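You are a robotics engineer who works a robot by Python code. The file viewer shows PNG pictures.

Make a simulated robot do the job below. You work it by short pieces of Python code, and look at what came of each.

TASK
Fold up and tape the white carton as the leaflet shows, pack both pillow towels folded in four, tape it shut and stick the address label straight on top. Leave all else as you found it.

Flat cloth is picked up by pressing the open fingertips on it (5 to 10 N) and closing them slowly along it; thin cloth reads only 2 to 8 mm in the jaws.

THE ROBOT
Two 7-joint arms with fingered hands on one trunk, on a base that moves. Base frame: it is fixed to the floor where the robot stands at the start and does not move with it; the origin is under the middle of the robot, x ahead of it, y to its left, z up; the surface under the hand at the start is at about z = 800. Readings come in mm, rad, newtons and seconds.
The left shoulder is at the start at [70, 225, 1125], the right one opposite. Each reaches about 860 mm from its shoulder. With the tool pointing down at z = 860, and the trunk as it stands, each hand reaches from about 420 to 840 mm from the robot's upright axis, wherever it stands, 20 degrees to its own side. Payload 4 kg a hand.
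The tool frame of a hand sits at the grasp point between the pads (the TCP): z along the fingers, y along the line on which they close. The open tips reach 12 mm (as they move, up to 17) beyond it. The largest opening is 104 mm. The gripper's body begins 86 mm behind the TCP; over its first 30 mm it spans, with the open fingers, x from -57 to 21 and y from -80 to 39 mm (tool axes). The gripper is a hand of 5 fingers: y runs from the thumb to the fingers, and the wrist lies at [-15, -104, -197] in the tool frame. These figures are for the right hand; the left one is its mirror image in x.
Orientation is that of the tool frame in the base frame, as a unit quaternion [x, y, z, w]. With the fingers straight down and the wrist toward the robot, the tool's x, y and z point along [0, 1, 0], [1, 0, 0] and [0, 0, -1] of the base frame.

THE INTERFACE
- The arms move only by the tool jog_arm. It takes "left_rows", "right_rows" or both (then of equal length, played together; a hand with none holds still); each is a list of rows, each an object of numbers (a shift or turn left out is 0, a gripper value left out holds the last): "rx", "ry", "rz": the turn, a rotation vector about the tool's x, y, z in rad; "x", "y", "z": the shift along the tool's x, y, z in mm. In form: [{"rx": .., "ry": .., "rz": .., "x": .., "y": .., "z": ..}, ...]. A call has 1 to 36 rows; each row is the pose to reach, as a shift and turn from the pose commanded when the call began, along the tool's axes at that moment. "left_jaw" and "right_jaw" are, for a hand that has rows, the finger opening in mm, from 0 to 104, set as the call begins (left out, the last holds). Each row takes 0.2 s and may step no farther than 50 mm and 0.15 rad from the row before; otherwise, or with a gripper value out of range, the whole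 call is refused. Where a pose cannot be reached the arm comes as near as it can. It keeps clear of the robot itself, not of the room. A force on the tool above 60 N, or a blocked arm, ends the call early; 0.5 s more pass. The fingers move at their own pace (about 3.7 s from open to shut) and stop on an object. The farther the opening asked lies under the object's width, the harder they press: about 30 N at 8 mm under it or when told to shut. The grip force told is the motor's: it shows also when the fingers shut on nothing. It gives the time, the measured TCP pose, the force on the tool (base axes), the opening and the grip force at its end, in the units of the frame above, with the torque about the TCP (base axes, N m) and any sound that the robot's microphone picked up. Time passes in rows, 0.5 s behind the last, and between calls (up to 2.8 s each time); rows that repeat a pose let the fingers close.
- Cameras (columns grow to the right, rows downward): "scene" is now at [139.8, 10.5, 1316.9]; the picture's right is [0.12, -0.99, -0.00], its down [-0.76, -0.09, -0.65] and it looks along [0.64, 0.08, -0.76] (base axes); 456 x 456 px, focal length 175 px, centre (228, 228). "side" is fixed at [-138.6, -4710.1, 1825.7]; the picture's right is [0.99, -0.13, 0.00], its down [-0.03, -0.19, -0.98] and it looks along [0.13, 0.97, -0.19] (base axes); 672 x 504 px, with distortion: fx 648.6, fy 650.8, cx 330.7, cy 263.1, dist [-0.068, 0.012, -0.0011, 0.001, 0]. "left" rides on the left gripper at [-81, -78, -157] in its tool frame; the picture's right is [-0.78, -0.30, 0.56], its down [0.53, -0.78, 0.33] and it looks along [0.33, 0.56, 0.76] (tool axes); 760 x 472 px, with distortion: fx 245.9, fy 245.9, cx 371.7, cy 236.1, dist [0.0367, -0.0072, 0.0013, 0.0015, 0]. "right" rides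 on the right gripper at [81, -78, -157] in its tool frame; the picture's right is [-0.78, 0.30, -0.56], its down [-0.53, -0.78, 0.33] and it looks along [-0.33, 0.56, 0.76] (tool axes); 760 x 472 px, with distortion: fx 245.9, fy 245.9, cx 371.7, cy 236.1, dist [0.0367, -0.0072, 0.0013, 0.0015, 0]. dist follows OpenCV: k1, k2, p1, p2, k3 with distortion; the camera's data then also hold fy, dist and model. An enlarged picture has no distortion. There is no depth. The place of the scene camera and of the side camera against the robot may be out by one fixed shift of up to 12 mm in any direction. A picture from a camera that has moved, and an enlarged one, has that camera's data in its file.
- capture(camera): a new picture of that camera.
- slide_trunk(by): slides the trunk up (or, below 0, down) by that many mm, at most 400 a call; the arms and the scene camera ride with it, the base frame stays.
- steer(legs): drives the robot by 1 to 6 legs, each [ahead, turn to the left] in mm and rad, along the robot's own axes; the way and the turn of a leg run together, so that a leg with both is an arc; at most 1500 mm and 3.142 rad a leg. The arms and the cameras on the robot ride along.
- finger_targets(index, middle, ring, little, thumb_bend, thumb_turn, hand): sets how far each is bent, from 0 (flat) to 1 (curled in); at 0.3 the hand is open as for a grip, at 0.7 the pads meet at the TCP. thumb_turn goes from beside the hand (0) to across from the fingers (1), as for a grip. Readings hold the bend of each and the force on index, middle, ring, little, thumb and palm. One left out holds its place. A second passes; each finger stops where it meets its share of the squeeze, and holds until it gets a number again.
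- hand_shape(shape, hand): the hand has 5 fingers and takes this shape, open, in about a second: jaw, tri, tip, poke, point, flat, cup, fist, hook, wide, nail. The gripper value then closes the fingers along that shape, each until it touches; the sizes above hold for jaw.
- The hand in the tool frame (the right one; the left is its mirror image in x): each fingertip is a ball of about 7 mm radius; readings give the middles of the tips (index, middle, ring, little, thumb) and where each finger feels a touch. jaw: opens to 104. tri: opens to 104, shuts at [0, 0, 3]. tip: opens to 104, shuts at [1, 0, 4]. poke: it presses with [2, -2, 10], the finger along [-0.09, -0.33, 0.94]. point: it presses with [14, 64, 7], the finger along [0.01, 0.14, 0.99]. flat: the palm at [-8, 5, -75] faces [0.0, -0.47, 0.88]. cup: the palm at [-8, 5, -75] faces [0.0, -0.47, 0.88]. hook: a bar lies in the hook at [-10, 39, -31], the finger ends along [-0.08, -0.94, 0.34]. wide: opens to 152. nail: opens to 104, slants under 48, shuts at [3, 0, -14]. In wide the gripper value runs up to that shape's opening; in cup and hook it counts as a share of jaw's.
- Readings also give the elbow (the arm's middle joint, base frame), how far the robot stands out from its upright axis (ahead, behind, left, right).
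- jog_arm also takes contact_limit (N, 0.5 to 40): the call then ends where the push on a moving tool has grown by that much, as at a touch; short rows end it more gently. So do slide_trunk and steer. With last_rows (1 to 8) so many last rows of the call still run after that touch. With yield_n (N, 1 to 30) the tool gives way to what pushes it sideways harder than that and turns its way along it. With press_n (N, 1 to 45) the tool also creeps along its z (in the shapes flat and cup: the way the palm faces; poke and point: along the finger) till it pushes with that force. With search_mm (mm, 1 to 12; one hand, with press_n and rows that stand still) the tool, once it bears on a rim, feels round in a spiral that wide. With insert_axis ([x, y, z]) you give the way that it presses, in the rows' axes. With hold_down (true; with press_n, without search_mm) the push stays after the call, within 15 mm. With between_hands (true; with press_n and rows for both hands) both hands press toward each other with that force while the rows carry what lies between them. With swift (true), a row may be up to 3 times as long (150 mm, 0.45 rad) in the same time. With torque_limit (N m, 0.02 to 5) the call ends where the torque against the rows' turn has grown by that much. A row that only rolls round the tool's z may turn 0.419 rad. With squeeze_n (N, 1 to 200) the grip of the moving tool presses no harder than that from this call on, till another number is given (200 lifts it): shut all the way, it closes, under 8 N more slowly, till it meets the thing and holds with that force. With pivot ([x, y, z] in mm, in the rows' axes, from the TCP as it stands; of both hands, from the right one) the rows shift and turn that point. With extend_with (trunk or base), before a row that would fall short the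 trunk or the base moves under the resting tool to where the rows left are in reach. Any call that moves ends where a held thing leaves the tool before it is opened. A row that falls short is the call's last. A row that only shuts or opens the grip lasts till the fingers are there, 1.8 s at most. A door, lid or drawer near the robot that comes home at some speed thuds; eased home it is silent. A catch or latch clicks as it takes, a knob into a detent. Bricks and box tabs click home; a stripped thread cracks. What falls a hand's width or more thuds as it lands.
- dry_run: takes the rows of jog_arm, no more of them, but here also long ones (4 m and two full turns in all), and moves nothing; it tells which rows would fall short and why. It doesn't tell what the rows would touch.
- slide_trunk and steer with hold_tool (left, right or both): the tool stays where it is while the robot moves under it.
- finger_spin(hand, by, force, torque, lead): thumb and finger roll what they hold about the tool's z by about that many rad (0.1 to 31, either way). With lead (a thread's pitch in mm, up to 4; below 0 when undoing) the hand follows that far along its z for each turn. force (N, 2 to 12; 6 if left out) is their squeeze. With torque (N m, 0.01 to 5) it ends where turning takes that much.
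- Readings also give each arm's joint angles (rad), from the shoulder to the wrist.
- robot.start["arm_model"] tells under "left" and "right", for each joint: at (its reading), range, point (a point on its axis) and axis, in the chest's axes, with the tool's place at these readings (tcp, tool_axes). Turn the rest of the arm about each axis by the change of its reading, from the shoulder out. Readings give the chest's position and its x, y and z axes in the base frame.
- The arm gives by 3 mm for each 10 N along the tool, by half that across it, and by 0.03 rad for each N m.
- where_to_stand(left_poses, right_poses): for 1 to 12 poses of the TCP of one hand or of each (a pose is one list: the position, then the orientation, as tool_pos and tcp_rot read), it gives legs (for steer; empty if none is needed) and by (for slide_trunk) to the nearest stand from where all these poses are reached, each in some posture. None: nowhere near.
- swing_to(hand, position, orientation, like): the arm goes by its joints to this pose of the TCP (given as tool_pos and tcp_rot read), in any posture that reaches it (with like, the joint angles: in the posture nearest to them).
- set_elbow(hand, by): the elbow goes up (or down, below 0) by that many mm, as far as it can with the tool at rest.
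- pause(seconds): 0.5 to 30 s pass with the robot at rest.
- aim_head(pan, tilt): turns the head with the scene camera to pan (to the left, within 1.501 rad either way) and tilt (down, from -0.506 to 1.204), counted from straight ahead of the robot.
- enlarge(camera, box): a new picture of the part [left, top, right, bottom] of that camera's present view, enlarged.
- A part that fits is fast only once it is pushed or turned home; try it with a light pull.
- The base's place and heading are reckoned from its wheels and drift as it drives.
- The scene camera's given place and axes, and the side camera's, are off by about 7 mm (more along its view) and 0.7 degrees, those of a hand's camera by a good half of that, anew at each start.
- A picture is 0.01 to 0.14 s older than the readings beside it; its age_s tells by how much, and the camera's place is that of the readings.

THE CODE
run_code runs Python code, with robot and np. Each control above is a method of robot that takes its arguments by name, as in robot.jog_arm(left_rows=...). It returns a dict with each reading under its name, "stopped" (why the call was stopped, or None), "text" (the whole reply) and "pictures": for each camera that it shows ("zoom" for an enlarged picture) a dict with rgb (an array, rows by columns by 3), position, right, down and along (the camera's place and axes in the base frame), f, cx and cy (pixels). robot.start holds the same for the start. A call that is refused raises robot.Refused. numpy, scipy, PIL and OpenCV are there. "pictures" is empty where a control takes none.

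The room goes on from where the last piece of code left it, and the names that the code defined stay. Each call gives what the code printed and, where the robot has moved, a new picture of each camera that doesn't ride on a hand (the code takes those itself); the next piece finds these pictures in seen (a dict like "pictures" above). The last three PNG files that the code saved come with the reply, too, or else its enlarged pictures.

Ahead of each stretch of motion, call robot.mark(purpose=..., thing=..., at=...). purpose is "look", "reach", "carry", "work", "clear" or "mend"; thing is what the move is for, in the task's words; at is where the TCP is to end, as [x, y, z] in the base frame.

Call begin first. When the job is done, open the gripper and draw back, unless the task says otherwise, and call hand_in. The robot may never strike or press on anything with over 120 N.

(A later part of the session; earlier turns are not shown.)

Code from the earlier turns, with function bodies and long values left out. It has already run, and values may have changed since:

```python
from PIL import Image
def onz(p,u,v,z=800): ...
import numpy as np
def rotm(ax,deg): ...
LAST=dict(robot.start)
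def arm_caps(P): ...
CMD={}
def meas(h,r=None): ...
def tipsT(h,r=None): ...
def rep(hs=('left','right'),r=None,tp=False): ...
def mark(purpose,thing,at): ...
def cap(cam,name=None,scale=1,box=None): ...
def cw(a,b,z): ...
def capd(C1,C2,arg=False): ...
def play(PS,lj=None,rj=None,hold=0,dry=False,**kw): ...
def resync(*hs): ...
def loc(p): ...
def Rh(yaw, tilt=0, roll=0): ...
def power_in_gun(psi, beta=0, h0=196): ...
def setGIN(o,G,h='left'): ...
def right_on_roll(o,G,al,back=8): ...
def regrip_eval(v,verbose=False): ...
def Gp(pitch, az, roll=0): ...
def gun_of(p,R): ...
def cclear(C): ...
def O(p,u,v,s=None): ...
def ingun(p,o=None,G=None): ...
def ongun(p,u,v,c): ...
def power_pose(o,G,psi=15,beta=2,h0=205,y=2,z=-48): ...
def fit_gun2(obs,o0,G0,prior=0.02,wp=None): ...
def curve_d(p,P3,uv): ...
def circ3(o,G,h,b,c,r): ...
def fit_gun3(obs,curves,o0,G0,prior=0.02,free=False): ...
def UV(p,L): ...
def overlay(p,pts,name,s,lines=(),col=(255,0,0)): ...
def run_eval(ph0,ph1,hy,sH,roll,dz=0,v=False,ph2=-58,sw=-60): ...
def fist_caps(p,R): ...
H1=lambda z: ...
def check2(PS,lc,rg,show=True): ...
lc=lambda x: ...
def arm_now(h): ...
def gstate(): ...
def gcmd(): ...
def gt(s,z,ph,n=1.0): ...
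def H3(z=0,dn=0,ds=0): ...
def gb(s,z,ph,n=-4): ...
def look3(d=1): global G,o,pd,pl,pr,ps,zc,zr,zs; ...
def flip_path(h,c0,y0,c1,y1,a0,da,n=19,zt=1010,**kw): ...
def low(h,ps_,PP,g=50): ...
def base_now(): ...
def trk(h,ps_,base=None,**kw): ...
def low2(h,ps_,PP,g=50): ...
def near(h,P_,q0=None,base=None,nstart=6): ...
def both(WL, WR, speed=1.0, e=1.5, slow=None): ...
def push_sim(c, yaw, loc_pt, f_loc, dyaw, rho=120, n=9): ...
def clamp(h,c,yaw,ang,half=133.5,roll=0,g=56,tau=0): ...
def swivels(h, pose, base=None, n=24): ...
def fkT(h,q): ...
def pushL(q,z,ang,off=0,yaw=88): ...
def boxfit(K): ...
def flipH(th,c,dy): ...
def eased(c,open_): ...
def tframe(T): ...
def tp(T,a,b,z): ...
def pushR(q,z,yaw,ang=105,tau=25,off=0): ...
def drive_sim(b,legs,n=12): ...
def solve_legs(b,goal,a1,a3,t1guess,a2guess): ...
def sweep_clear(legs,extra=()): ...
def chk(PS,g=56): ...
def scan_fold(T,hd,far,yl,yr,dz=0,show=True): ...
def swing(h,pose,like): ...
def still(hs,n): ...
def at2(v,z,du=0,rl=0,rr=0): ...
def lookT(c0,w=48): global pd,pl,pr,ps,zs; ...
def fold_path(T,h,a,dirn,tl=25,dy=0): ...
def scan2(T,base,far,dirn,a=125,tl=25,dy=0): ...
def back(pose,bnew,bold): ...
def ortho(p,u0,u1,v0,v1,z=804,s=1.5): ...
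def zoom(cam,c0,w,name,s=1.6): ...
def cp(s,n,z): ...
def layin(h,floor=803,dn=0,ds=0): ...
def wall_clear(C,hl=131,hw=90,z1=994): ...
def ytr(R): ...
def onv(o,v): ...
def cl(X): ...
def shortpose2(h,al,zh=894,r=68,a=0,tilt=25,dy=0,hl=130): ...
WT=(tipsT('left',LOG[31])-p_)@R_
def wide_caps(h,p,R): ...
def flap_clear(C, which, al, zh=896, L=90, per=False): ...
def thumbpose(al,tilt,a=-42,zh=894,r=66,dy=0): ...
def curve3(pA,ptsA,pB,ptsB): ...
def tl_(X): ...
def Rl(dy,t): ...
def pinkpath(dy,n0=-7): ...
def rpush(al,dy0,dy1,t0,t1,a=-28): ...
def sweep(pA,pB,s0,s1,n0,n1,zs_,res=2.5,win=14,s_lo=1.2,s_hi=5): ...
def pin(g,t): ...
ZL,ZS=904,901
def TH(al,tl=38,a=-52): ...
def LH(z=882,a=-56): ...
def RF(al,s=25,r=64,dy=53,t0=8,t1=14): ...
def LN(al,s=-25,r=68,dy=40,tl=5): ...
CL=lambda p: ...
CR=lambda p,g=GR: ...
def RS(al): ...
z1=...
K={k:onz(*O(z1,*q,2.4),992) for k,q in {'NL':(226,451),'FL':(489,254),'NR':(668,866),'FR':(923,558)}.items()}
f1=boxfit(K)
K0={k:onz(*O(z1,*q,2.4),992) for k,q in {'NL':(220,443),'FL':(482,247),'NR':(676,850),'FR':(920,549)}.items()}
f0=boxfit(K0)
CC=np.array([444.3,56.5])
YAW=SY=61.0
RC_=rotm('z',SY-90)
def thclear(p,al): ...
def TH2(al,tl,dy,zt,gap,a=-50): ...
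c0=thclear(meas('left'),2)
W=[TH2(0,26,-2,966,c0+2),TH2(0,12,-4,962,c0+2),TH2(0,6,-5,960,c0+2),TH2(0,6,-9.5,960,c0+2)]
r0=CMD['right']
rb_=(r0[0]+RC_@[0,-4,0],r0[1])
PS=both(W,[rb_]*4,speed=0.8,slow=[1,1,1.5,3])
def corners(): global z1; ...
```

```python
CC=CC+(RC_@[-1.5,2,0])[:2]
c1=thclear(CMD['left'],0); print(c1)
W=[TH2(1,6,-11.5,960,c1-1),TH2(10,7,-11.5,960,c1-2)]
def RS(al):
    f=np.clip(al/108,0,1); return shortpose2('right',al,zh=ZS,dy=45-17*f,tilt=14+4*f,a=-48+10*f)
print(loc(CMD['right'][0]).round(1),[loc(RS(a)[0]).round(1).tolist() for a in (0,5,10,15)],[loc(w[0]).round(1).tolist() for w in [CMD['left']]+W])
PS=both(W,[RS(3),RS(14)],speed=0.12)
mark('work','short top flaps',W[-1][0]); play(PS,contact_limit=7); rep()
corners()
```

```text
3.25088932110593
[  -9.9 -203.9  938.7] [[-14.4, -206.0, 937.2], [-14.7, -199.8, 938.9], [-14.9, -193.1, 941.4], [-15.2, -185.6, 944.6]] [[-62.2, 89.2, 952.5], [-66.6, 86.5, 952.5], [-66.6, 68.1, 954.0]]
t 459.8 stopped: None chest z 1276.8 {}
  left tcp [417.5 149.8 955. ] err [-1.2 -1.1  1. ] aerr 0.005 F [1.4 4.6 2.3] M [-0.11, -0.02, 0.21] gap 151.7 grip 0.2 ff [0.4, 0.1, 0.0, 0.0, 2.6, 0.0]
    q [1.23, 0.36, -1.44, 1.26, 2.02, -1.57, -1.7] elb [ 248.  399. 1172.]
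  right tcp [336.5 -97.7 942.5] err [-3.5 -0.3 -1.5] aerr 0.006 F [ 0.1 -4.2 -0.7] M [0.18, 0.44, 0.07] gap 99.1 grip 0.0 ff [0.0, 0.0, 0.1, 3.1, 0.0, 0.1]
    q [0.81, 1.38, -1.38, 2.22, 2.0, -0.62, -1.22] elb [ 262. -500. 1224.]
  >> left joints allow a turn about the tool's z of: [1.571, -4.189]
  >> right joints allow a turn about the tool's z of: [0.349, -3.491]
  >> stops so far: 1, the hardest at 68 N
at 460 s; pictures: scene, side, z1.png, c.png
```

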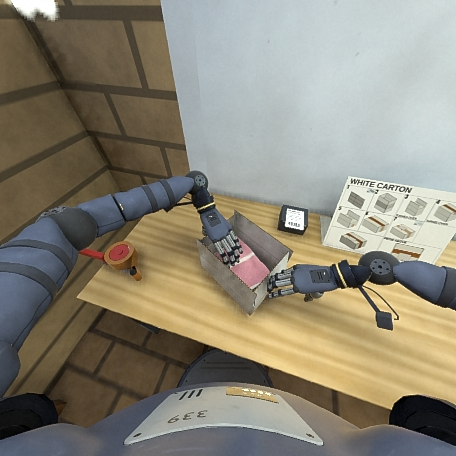

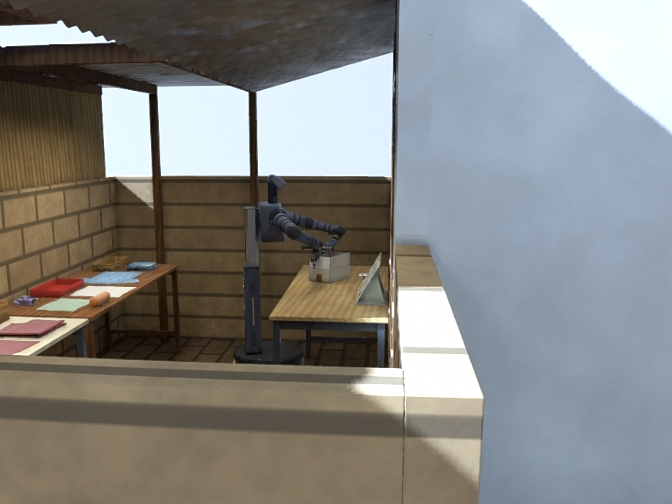

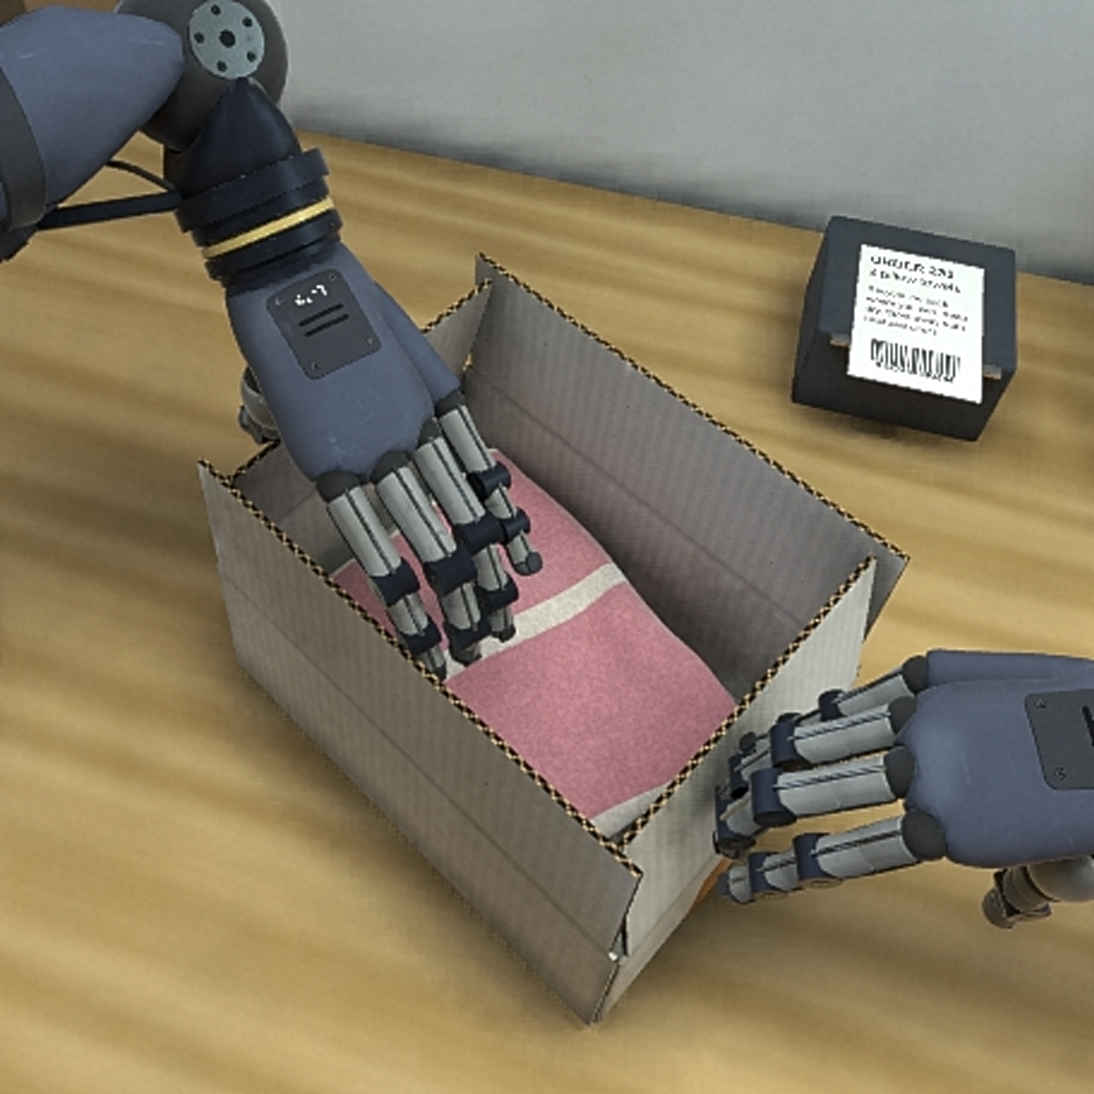

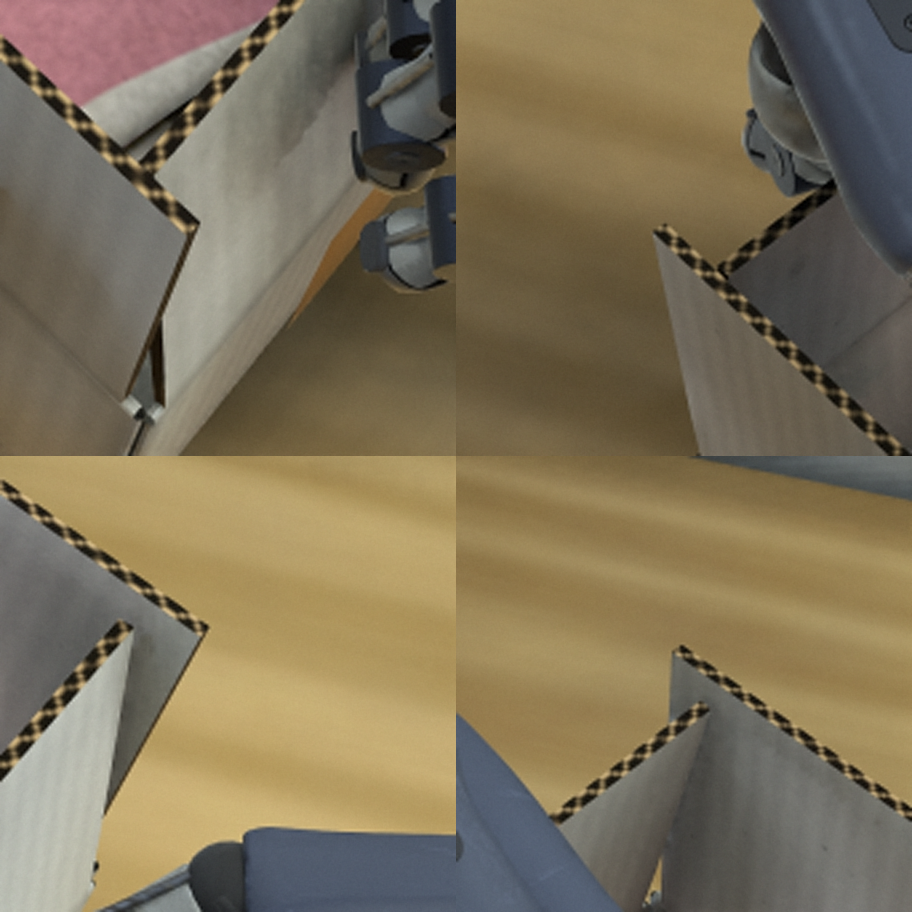

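```python
A0=[onz(*O(z1,*q,2.4),992) for q in ((487,245),(921,539))]; A1=[onz(*O(z1,*q,2.4),992) for q in ((481,255),(909,555))]
ang=lambda A:np.degrees(np.arctan2(*(A[0]-A[1])[1::-1])); dA=ang(A1)-ang(A0); SY=YAW=61.6+dA
CC=(np.mean(A1,0)+rotm('z',dA)@(np.array([447.4,58.5,992])-np.mean(A0,0)))[:2]; RC_=rotm('z',SY-90); print(CC,SY,loc(CMD['left'][0]).round(),loc(tipsT('left')[4]).round(),thclear(meas('left'),14))
als=(22,35,50,68,88,108); tls=(16,28,36,38,38,38); dys=(-7,-4,-1,0,0,0)
def TH3(al,tl,dy):
    t=np.radians(al); R=Rh(SY+180+dy,tl); n=RC_@[0,np.cos(t),np.sin(t)]; p=cw(-50,130+10*np.cos(t)-64*np.sin(t),ZS+64*np.cos(t)+10*np.sin(t))-R@WT[4]
    for d in np.arange(40,-10,-0.25):
        if thclear((p+n*d,R),al)<=0: return p+n*d,R
WL=[TH3(*x) for x in zip(als,tls,dys)]; WR=[RS(a+3*(a<100)) for a in als]
PS=both(WL,WR,speed=0.45)
print([loc(w[0]+w[1]@WT[4]).round().tolist() for w in WL])
print([min(flap_clear(CR(p,100),w,0,zh=ZL) for w in('far','near'))[0] for p in PS['right']],[min(flap_clear(CL(p),w,0,zh=ZL) for w in('far','near'))[0] for p in PS['left']],[round(capd(CL(a),CR(b_,100))) for a,b_ in zip(WL,WR)],[flap_clear(CL(w),'right',a+3,zh=ZS)[0] for w,a in zip(WL,als)])
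print(chk(PS,100))
```

```text
[439.   62.4] 60.881131209627604 [-61.  67. 954.] [-44. 149. 959.] 5.564709797252171
[[-50.0, 119.0, 966.0], [-50.0, 103.0, 960.0], [-50.0, 89.0, 952.0], [-50.0, 75.0, 936.0], [-50.0, 66.0, 915.0], [-50.0, 66.0, 892.0]]
[29, 24, 21, 19, 19, 20, 20, 21, 21, 22, 23, 24, 24, 25] [-3, -1, 6, 15, 23, 26, 26, 25, 24, 23, 22, 21, 14, 13] [50, 42, 44, 38, 28, 25] [47, 61, 84, 99, 96, 99]
left err 0.0 m 0.34 low (86, 13, 20) [0.85, 0.23, -1.04, 1.04, 2.11, -1.66, -1.71]
right err 0.0 m 0.29 low (47, 13, 20) [0.48, 1.09, -1.16, 2.07, 1.5, -0.42, -0.76]
gap 11
dry 14 rows: every row is in reach
True
at 460 s; pictures: scene, side
```

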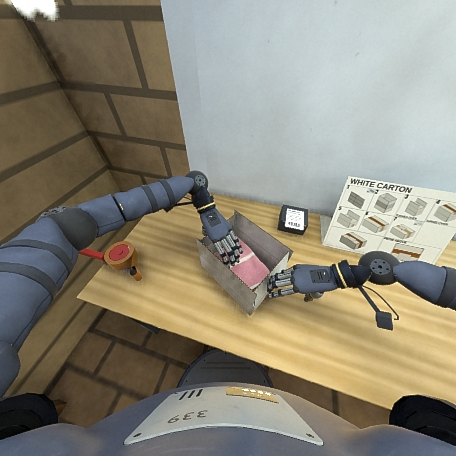

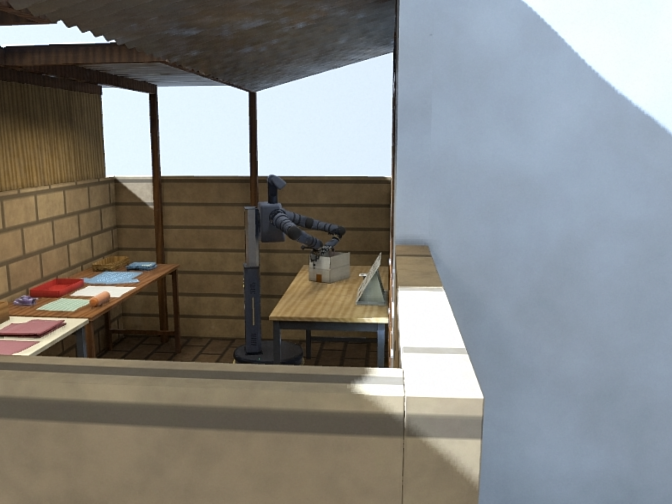

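```python
mark('work','short top flaps',WL[-1][0]); play(PS,contact_limit=14); rep(tp=True)
lookT(cp(0,0,930)); z1=zoom('scene',[450,60,950],75,'z1.png',2.4)
```

```text
t 466.2 stopped: None chest z 1275.8 {}
  left tcp [389.3  76.4 933. ] err [-1.3 -1.2  2.1] aerr 0.009 F [0.8 0.1 3.5] M [0.41, -0.09, -0.26] gap 151.5 grip 0.0 ff [0.1, 0.1, 0.1, 0.0, 2.6, 0.1]
    q [0.98, 0.29, -1.31, 1.07, 2.34, -1.54, -1.78] elb [ 227.  370. 1100.]
    tips [[355.5, 29.3, 994.7], [370.8, 20.4, 993.6], [386.0, 13.7, 997.4], [411.1, 20.7, 1011.0], [425.6, 140.2, 895.1]]
  right tcp [364.3 -22.1 877.3] err [-2.8  2.2  2.1] aerr 0.013 F [ 0.3 -1.7  4. ] M [0.39, 0.24, 0.0] gap 98.7 grip 0.0 ff [1.8, 1.6, 0.1, 0.0, 0.1, 0.0]
    q [0.76, 1.13, -1.51, 2.08, 1.54, -0.26, -0.72] elb [ 300. -457. 1161.]
    tips [[359.2, 34.3, 893.4], [376.5, 32.7, 891.8], [392.6, 31.7, 896.6], [408.4, 23.8, 913.4], [363.2, -76.6, 857.4]]
  >> left joints allow a turn about the tool's z of: [1.396, -1.396]
  >> right joints allow a turn about the tool's z of: [0.0, 0.0]
  >> stops so far: 1, the hardest at 68 N
at 466 s; pictures: scene, side, r.png, zs.png, z1.png
```

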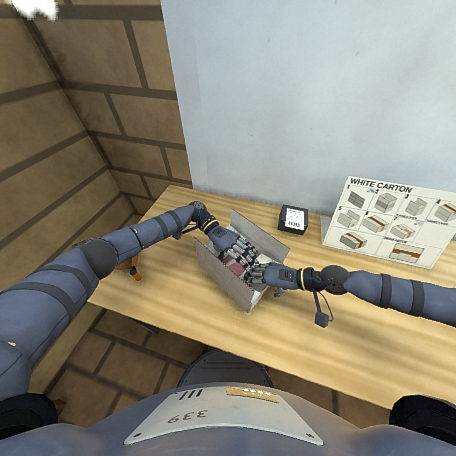

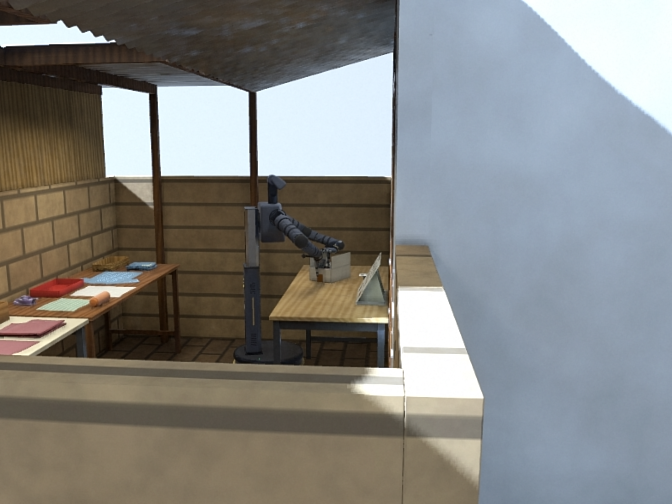

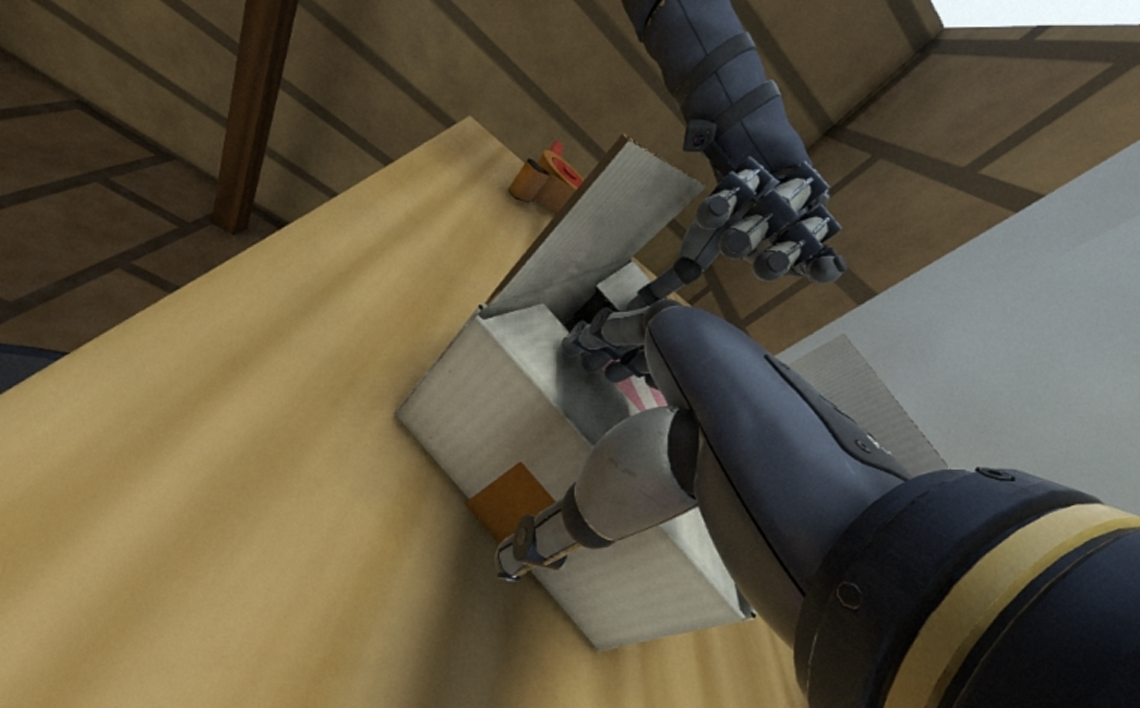

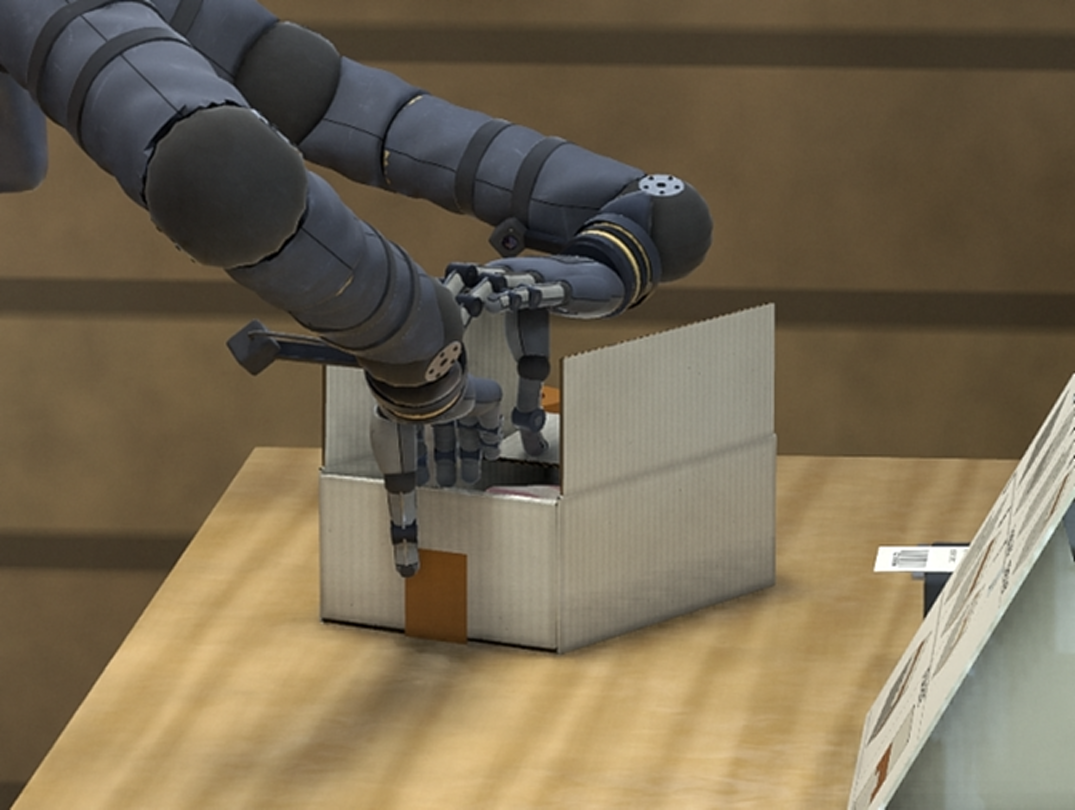

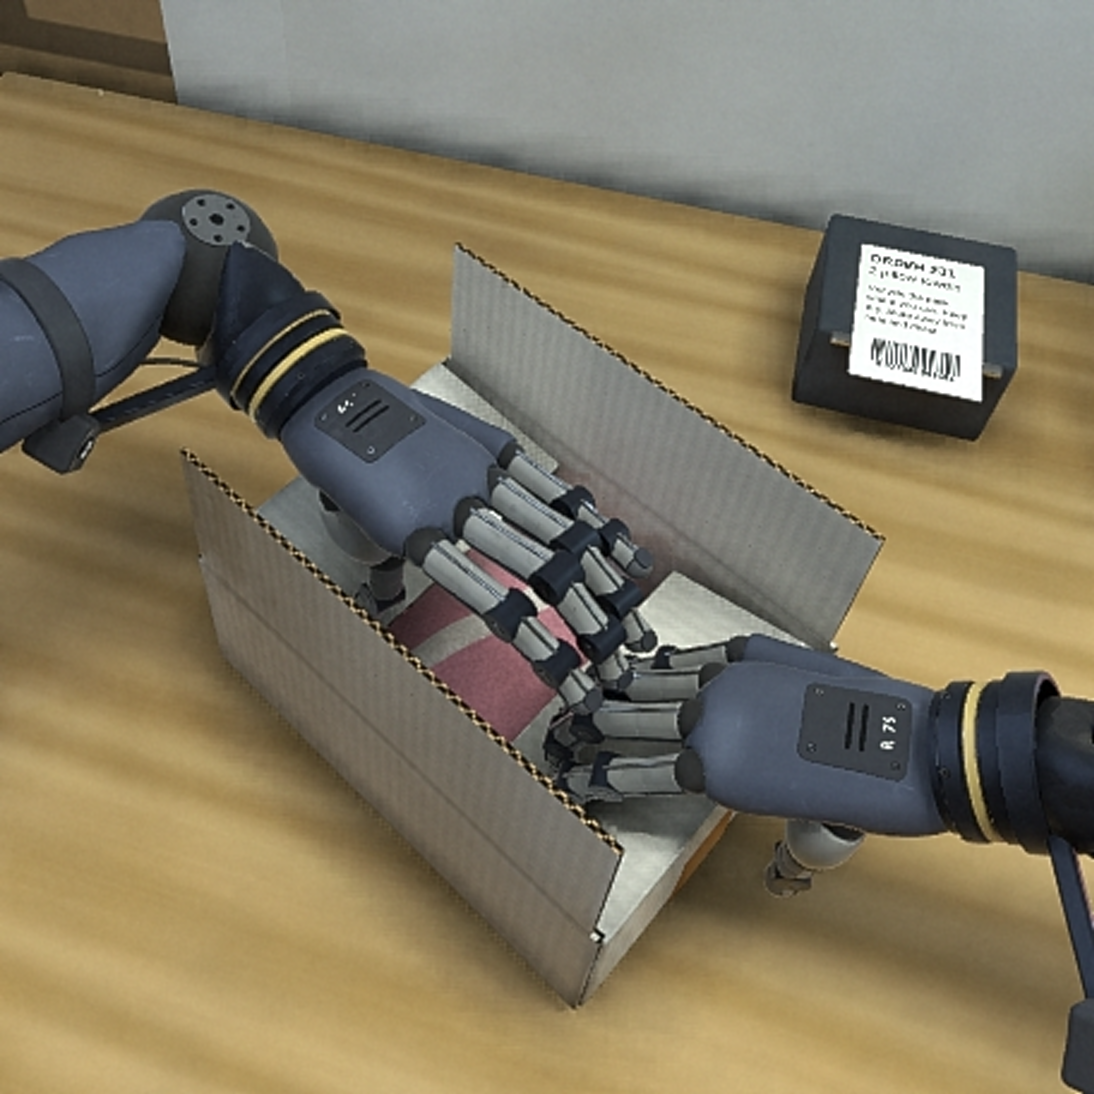

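```python
def refit(far,nearp=None):
    global CC,SY,YAW,RC_
    A1=[onz(*O(z1,*q,2.4),992) for q in far]; dA=ang(A1)-ang(A0); SY=YAW=61.6+dA
    CC=(np.mean(A1,0)+rotm('z',dA)@(np.array([447.4,58.5,992])-np.mean(A0,0)))[:2]; RC_=rotm('z',SY-90); print(CC,SY)
refit(((457,243),(884,538))); print([loc(onz(*O(z1,*q,2.4),992)).round().tolist() for q in ((183,450),(620,853))],[loc(onz(*O(z1,*q,2.4),902)).round().tolist() for q in ((597,937),(834,647),(448,362))],loc(tipsT('left')[4]).round(),[loc(t).round().tolist() for t in tipsT('right')[:2]])
l0,r0=CMD['left'],CMD['right']
def LT(s,z,tl,a): R=Rh(SY+180,tl); return cw(a,s,z)-R@WT[4],R
th=loc(l0[0]+l0[1]@WT[4]); print(th)
WL=[LT(th[1]+2,th[2],36,th[0]),LT(th[1]+10,th[2]+2,22,th[0]-2),LT(78,898,7,-55),LT(83,898,-0.8,-56)]
WR=[(r0[0]+RC_@[8,-62,38],Rh(SY+34,12)),(cw(30,-175,990),Rh(SY+42,8)),(cw(140,-70,1015),Rh(SY+50,8)),RF(-10)]
PS=both(WL,WR,speed=0.8,slow=[1.3,1,1,1.3])
Q,E,PP,m=near('right',PS['right'],LAST['right_joint angles'])
print([min(flap_clear(CR(p,95)+arm_caps(P),w,0,zh=ZL+2) for w in('far','near'))[0] for p,P in zip(PS['right'],PP)]); print([min(flap_clear(CL(p),w,0,zh=ZL) for w in('far','near'))[0] for p in PS['left']]); print([round(capd(CL(a),CR(b_,95))) for a,b_ in zip(PS['left'],PS['right'])],Q[:,5].round(2),Q[:,4].round(2))
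print(chk(PS,100))
```

```text
[442.9  74.1] 61.40232334323067
[[-89.0, 126.0, 992.0], [-89.0, -127.0, 992.0]] [[-89.0, -129.0, 902.0], [94.0, -123.0, 902.0], [90.0, 134.0, 902.0]] [-47.  50. 895.] [[-54.0, -75.0, 893.0], [-39.0, -68.0, 892.0]]
[-47.2  53.8 892.4]
[26, 25, 28, 34, 44, 60, 43, 28, 14, 13, 15, 10, 7, 2, 0]
[6, 7, 7, 11, 16, 15, 14, 13, 12, 10, 9, 9, 8, 8, 8]
[28, 33, 31, 26, 22, 34, 39, 46, 60, 76, 90, 98, 98, 96, 96] [-0.3 -0.3 -0.4 -0.6 -0.7 -0.8 -1.  -1.1 -1.2 -1.3 -1.3 -1.4 -1.4 -1.4
 -1.4] [1.6 1.6 1.7 1.7 1.8 1.9 1.9 1.9 2.  2.  1.9 1.9 1.9 1.9 1.9]
left err 0.0 m 0.4 low (69, 14, 4) [1.01, 0.34, -1.36, 1.43, 1.66, -1.36, -1.39]
right err 0.0 m 0.28 low (49, 0, 20) [1.05, 0.6, -1.04, 1.16, 1.86, -1.38, -1.34]
gap 13
dry 15 rows: every row is in reach
True
at 466 s; pictures: scene, side
```

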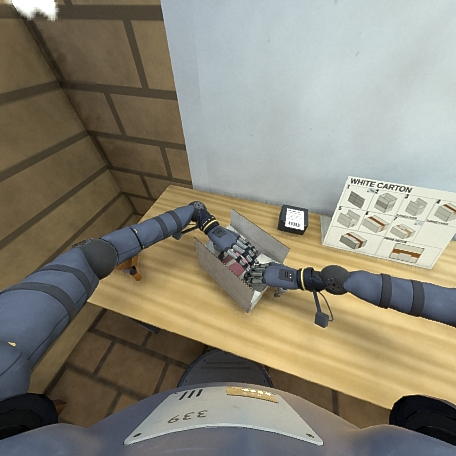

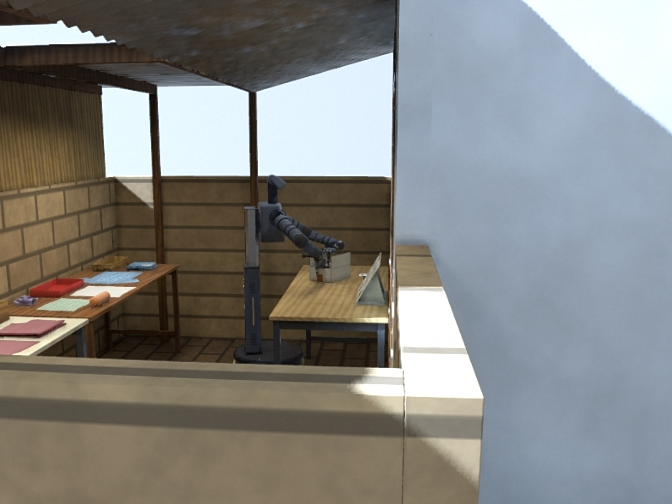

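```python
WR[2]=(cw(145,-70,1018),Rh(SY+50,8)); WR[3]=RF(-14)
PS=both(WL,WR,speed=0.8,slow=[1.3,1,1,1.3])
mark('reach','far long flap',WR[-1][0]); play(PS,rj=80); rep(tp=True)
lookT(cp(0,0,930)); z1=zoom('scene',[450,60,950],75,'z1.png',2.4)
```

```text
t 469.7 stopped: None chest z 1276.1 {}
  left tcp [392.8  96.9 885.8] err [-1.1 -3.7  5.3] aerr 0.012 F [-2.5 -1.8 10.2] M [-0.18, -0.22, 0.11] gap 151.2 grip 0.1 ff [0.1, 5.4, 0.0, 0.1, 2.8, 0.0]
    q [1.15, 0.35, -1.57, 1.45, 1.84, -1.21, -1.41] elb [ 240.  396. 1148.]
    tips [[347.1, 26.9, 899.2], [361.1, 16.5, 900.1], [376.9, 9.9, 902.4], [395.9, 6.6, 924.5], [433.2, 171.3, 903.5]]
  right tcp [578.8  -2.5 960.1] err [-2.9 -2.5 -0.5] aerr 0.008 F [ 1.  -1.9  0.8] M [0.28, 0.1, 0.02] gap 83.0 grip 0.1 ff [0.0, 0.0, 0.0, 0.0, 0.0, 0.1]
    q [1.18, 0.65, -1.29, 1.16, 2.05, -1.26, -1.39] elb [ 411. -316. 1176.]
    tips [[554.6, 37.7, 962.1], [569.5, 44.5, 962.2], [583.8, 51.6, 966.8], [599.2, 56.9, 982.7], [597.8, -44.8, 950.4]]
  >> left joints allow a turn about the tool's z of: [2.094, -2.793]
  >> right joints allow a turn about the tool's z of: [4.014, -1.745]
  >> stops so far: 1, the hardest at 68 N
at 470 s; pictures: scene, side, r.png, zs.png, z1.png
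```

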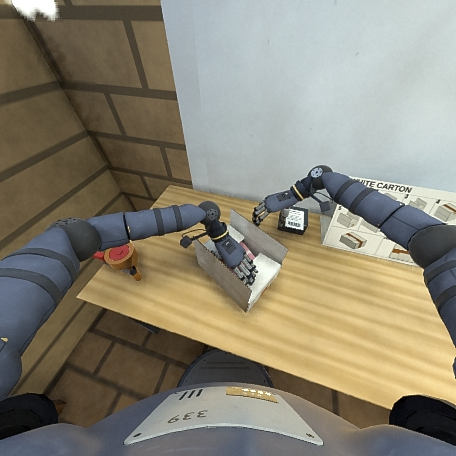

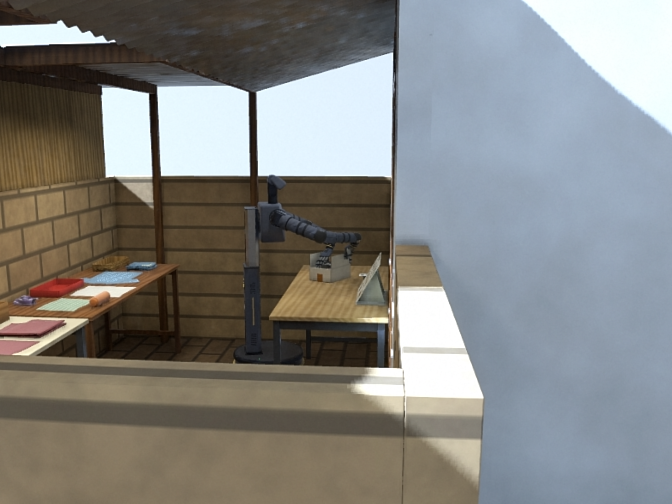

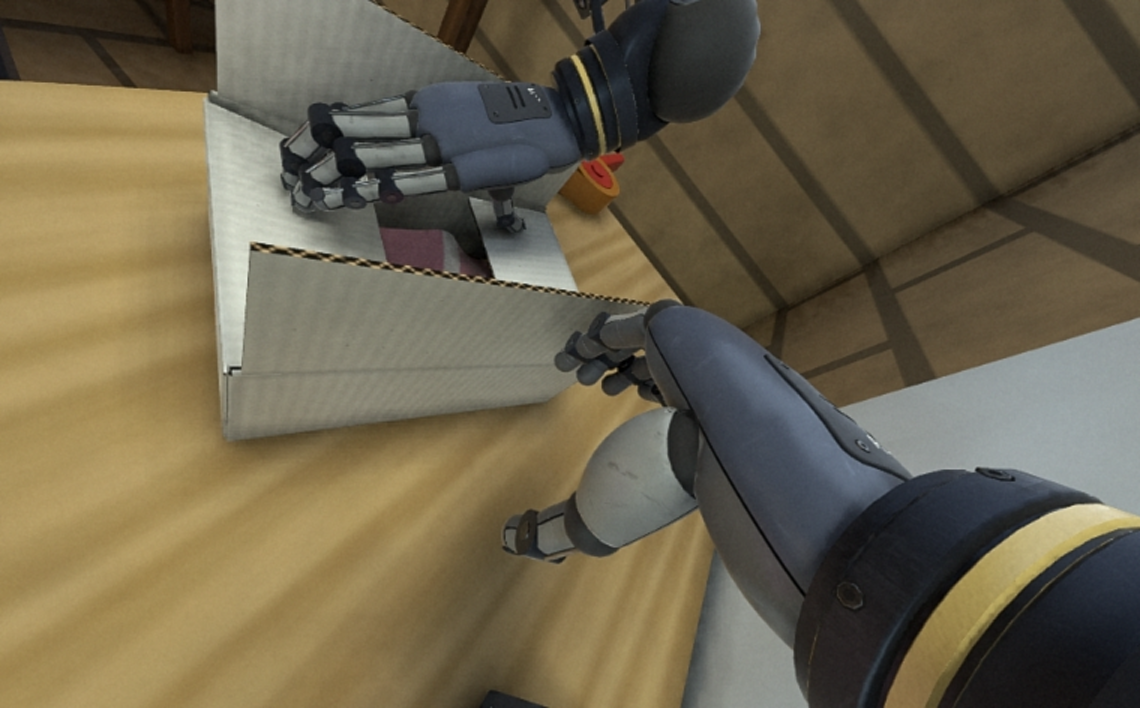

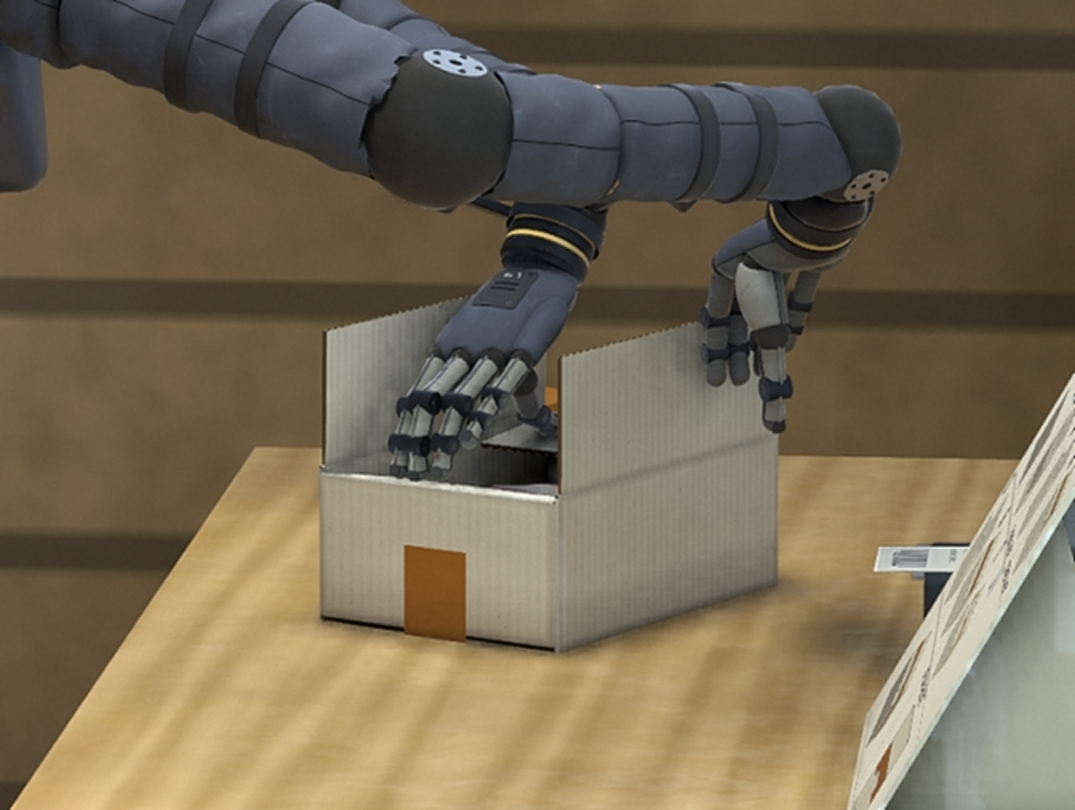

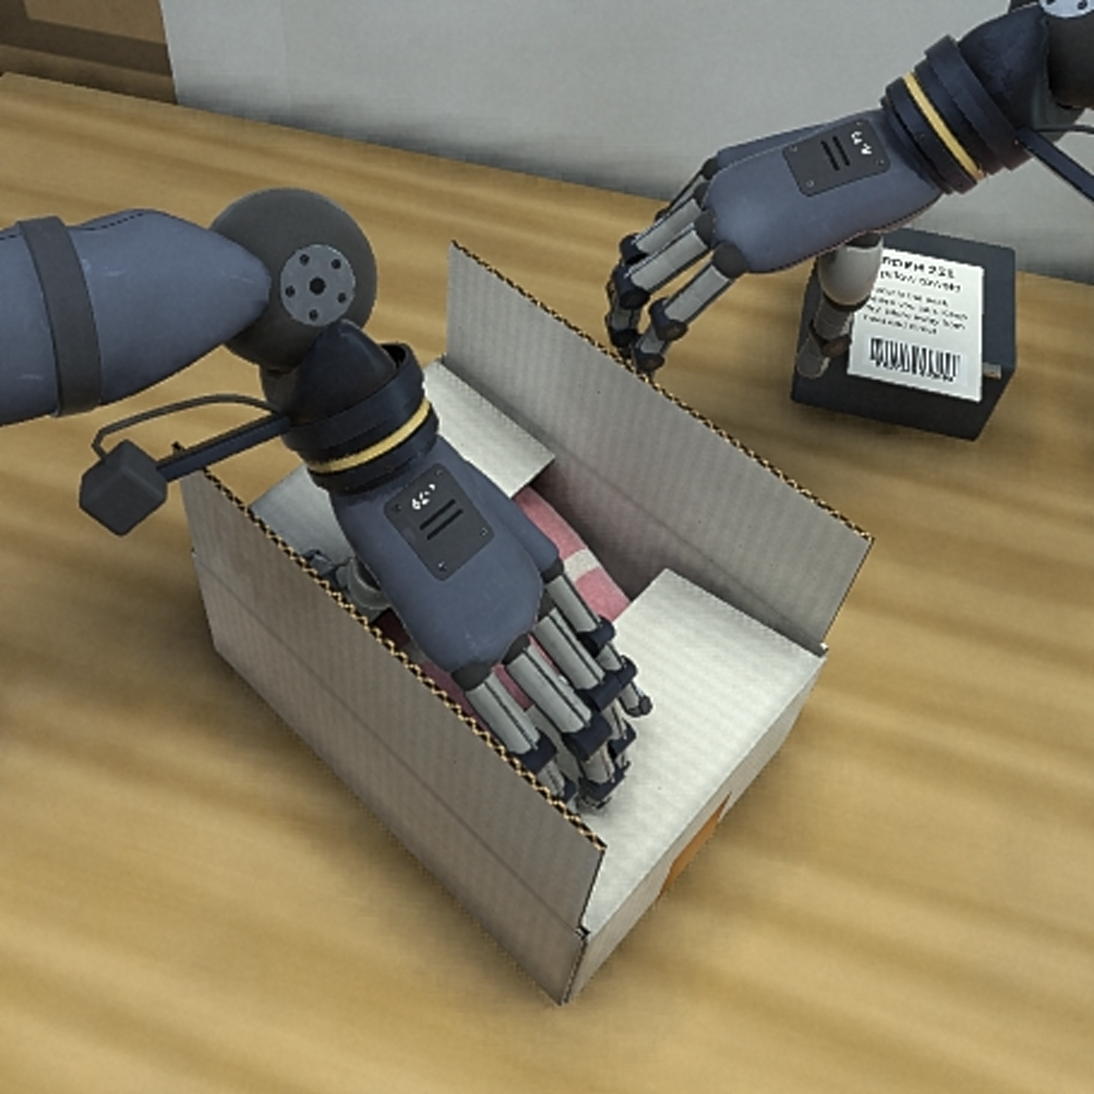

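```python
resync('right'); refit(((453,241),(872,539))); print([loc(t).round().tolist() for t in tipsT('left')])
lp=meas('left'); print([flap_clear(CL(lp),'far',a,zh=ZL) for a in (50,55,60,65,70)])
WR=[RF(a,r=r_) for a,r_ in ((0,72),(20,72),(40,72),(60,68))]
PS=both(None,WR,speed=0.4); print([round(capd(CL(lp),CR(p))) for p in WR])
if chk(PS,80):
    mark('work','far long flap',WR[-1][0]); play(PS,contact_limit=16); rep(tp=True)
    lookT(cp(0,0,930)); z1=zoom('scene',[450,60,950],75,'z1.png',2.4)
```

```text
[443.   78.7] 60.545420942233406
[[-58.0, -92.0, 899.0], [-41.0, -94.0, 900.0], [-24.0, -92.0, 902.0], [-6.0, -86.0, 924.0], [-54.0, 76.0, 903.0]]
[(12, 19), (10, 19), (7, 18), (4, 18), (1, 17)]
[87, 63, 41, 27]
right err 0.0 m 0.73 low (122, 7, 20) [0.92, 0.64, -1.05, 1.42, 1.84, -1.2, -1.2]
dry 8 rows: every row is in reach
t 474.1 stopped: None chest z 1275.7 {}
  left tcp [392.7  99.3 884.4] err [-1.2 -1.3  3.9] aerr 0.008 F [-3.   2.2  6.4] M [-0.15, -0.39, 0.27] gap 151.2 grip 0.1 ff [0.1, 3.5, 0.2, 0.0, 2.7, 0.1]
    q [1.15, 0.36, -1.57, 1.45, 1.83, -1.21, -1.4] elb [ 239.  397. 1148.]
    tips [[347.2, 29.1, 897.0], [363.4, 20.3, 896.4], [377.0, 12.1, 900.3], [395.9, 8.7, 922.4], [432.7, 173.7, 902.8]]
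  right tcp [510.9  42.6 945.5] err [0.6 1.2 3.7] aerr 0.011 F [ 4.5 -4.   5.5] M [0.68, 0.56, 0.05] gap 82.1 grip 0.0 ff [5.9, 0.0, 0.0, 0.0, 0.0, 0.1]
    q [1.08, 0.69, -1.3, 1.42, 2.03, -1.07, -1.26] elb [ 397. -330. 1155.]
    tips [[485.0, 85.0, 953.4], [502.3, 89.4, 951.3], [516.8, 96.0, 955.8], [532.9, 100.0, 971.5], [529.1, 0.9, 932.2]]
  >> right joints allow a turn about the tool's z of: [0.698, -2.094]
  >> stops so far: 1, the hardest at 68 N
at 474 s; pictures: scene, side, r.png, zs.png, z1.png
```

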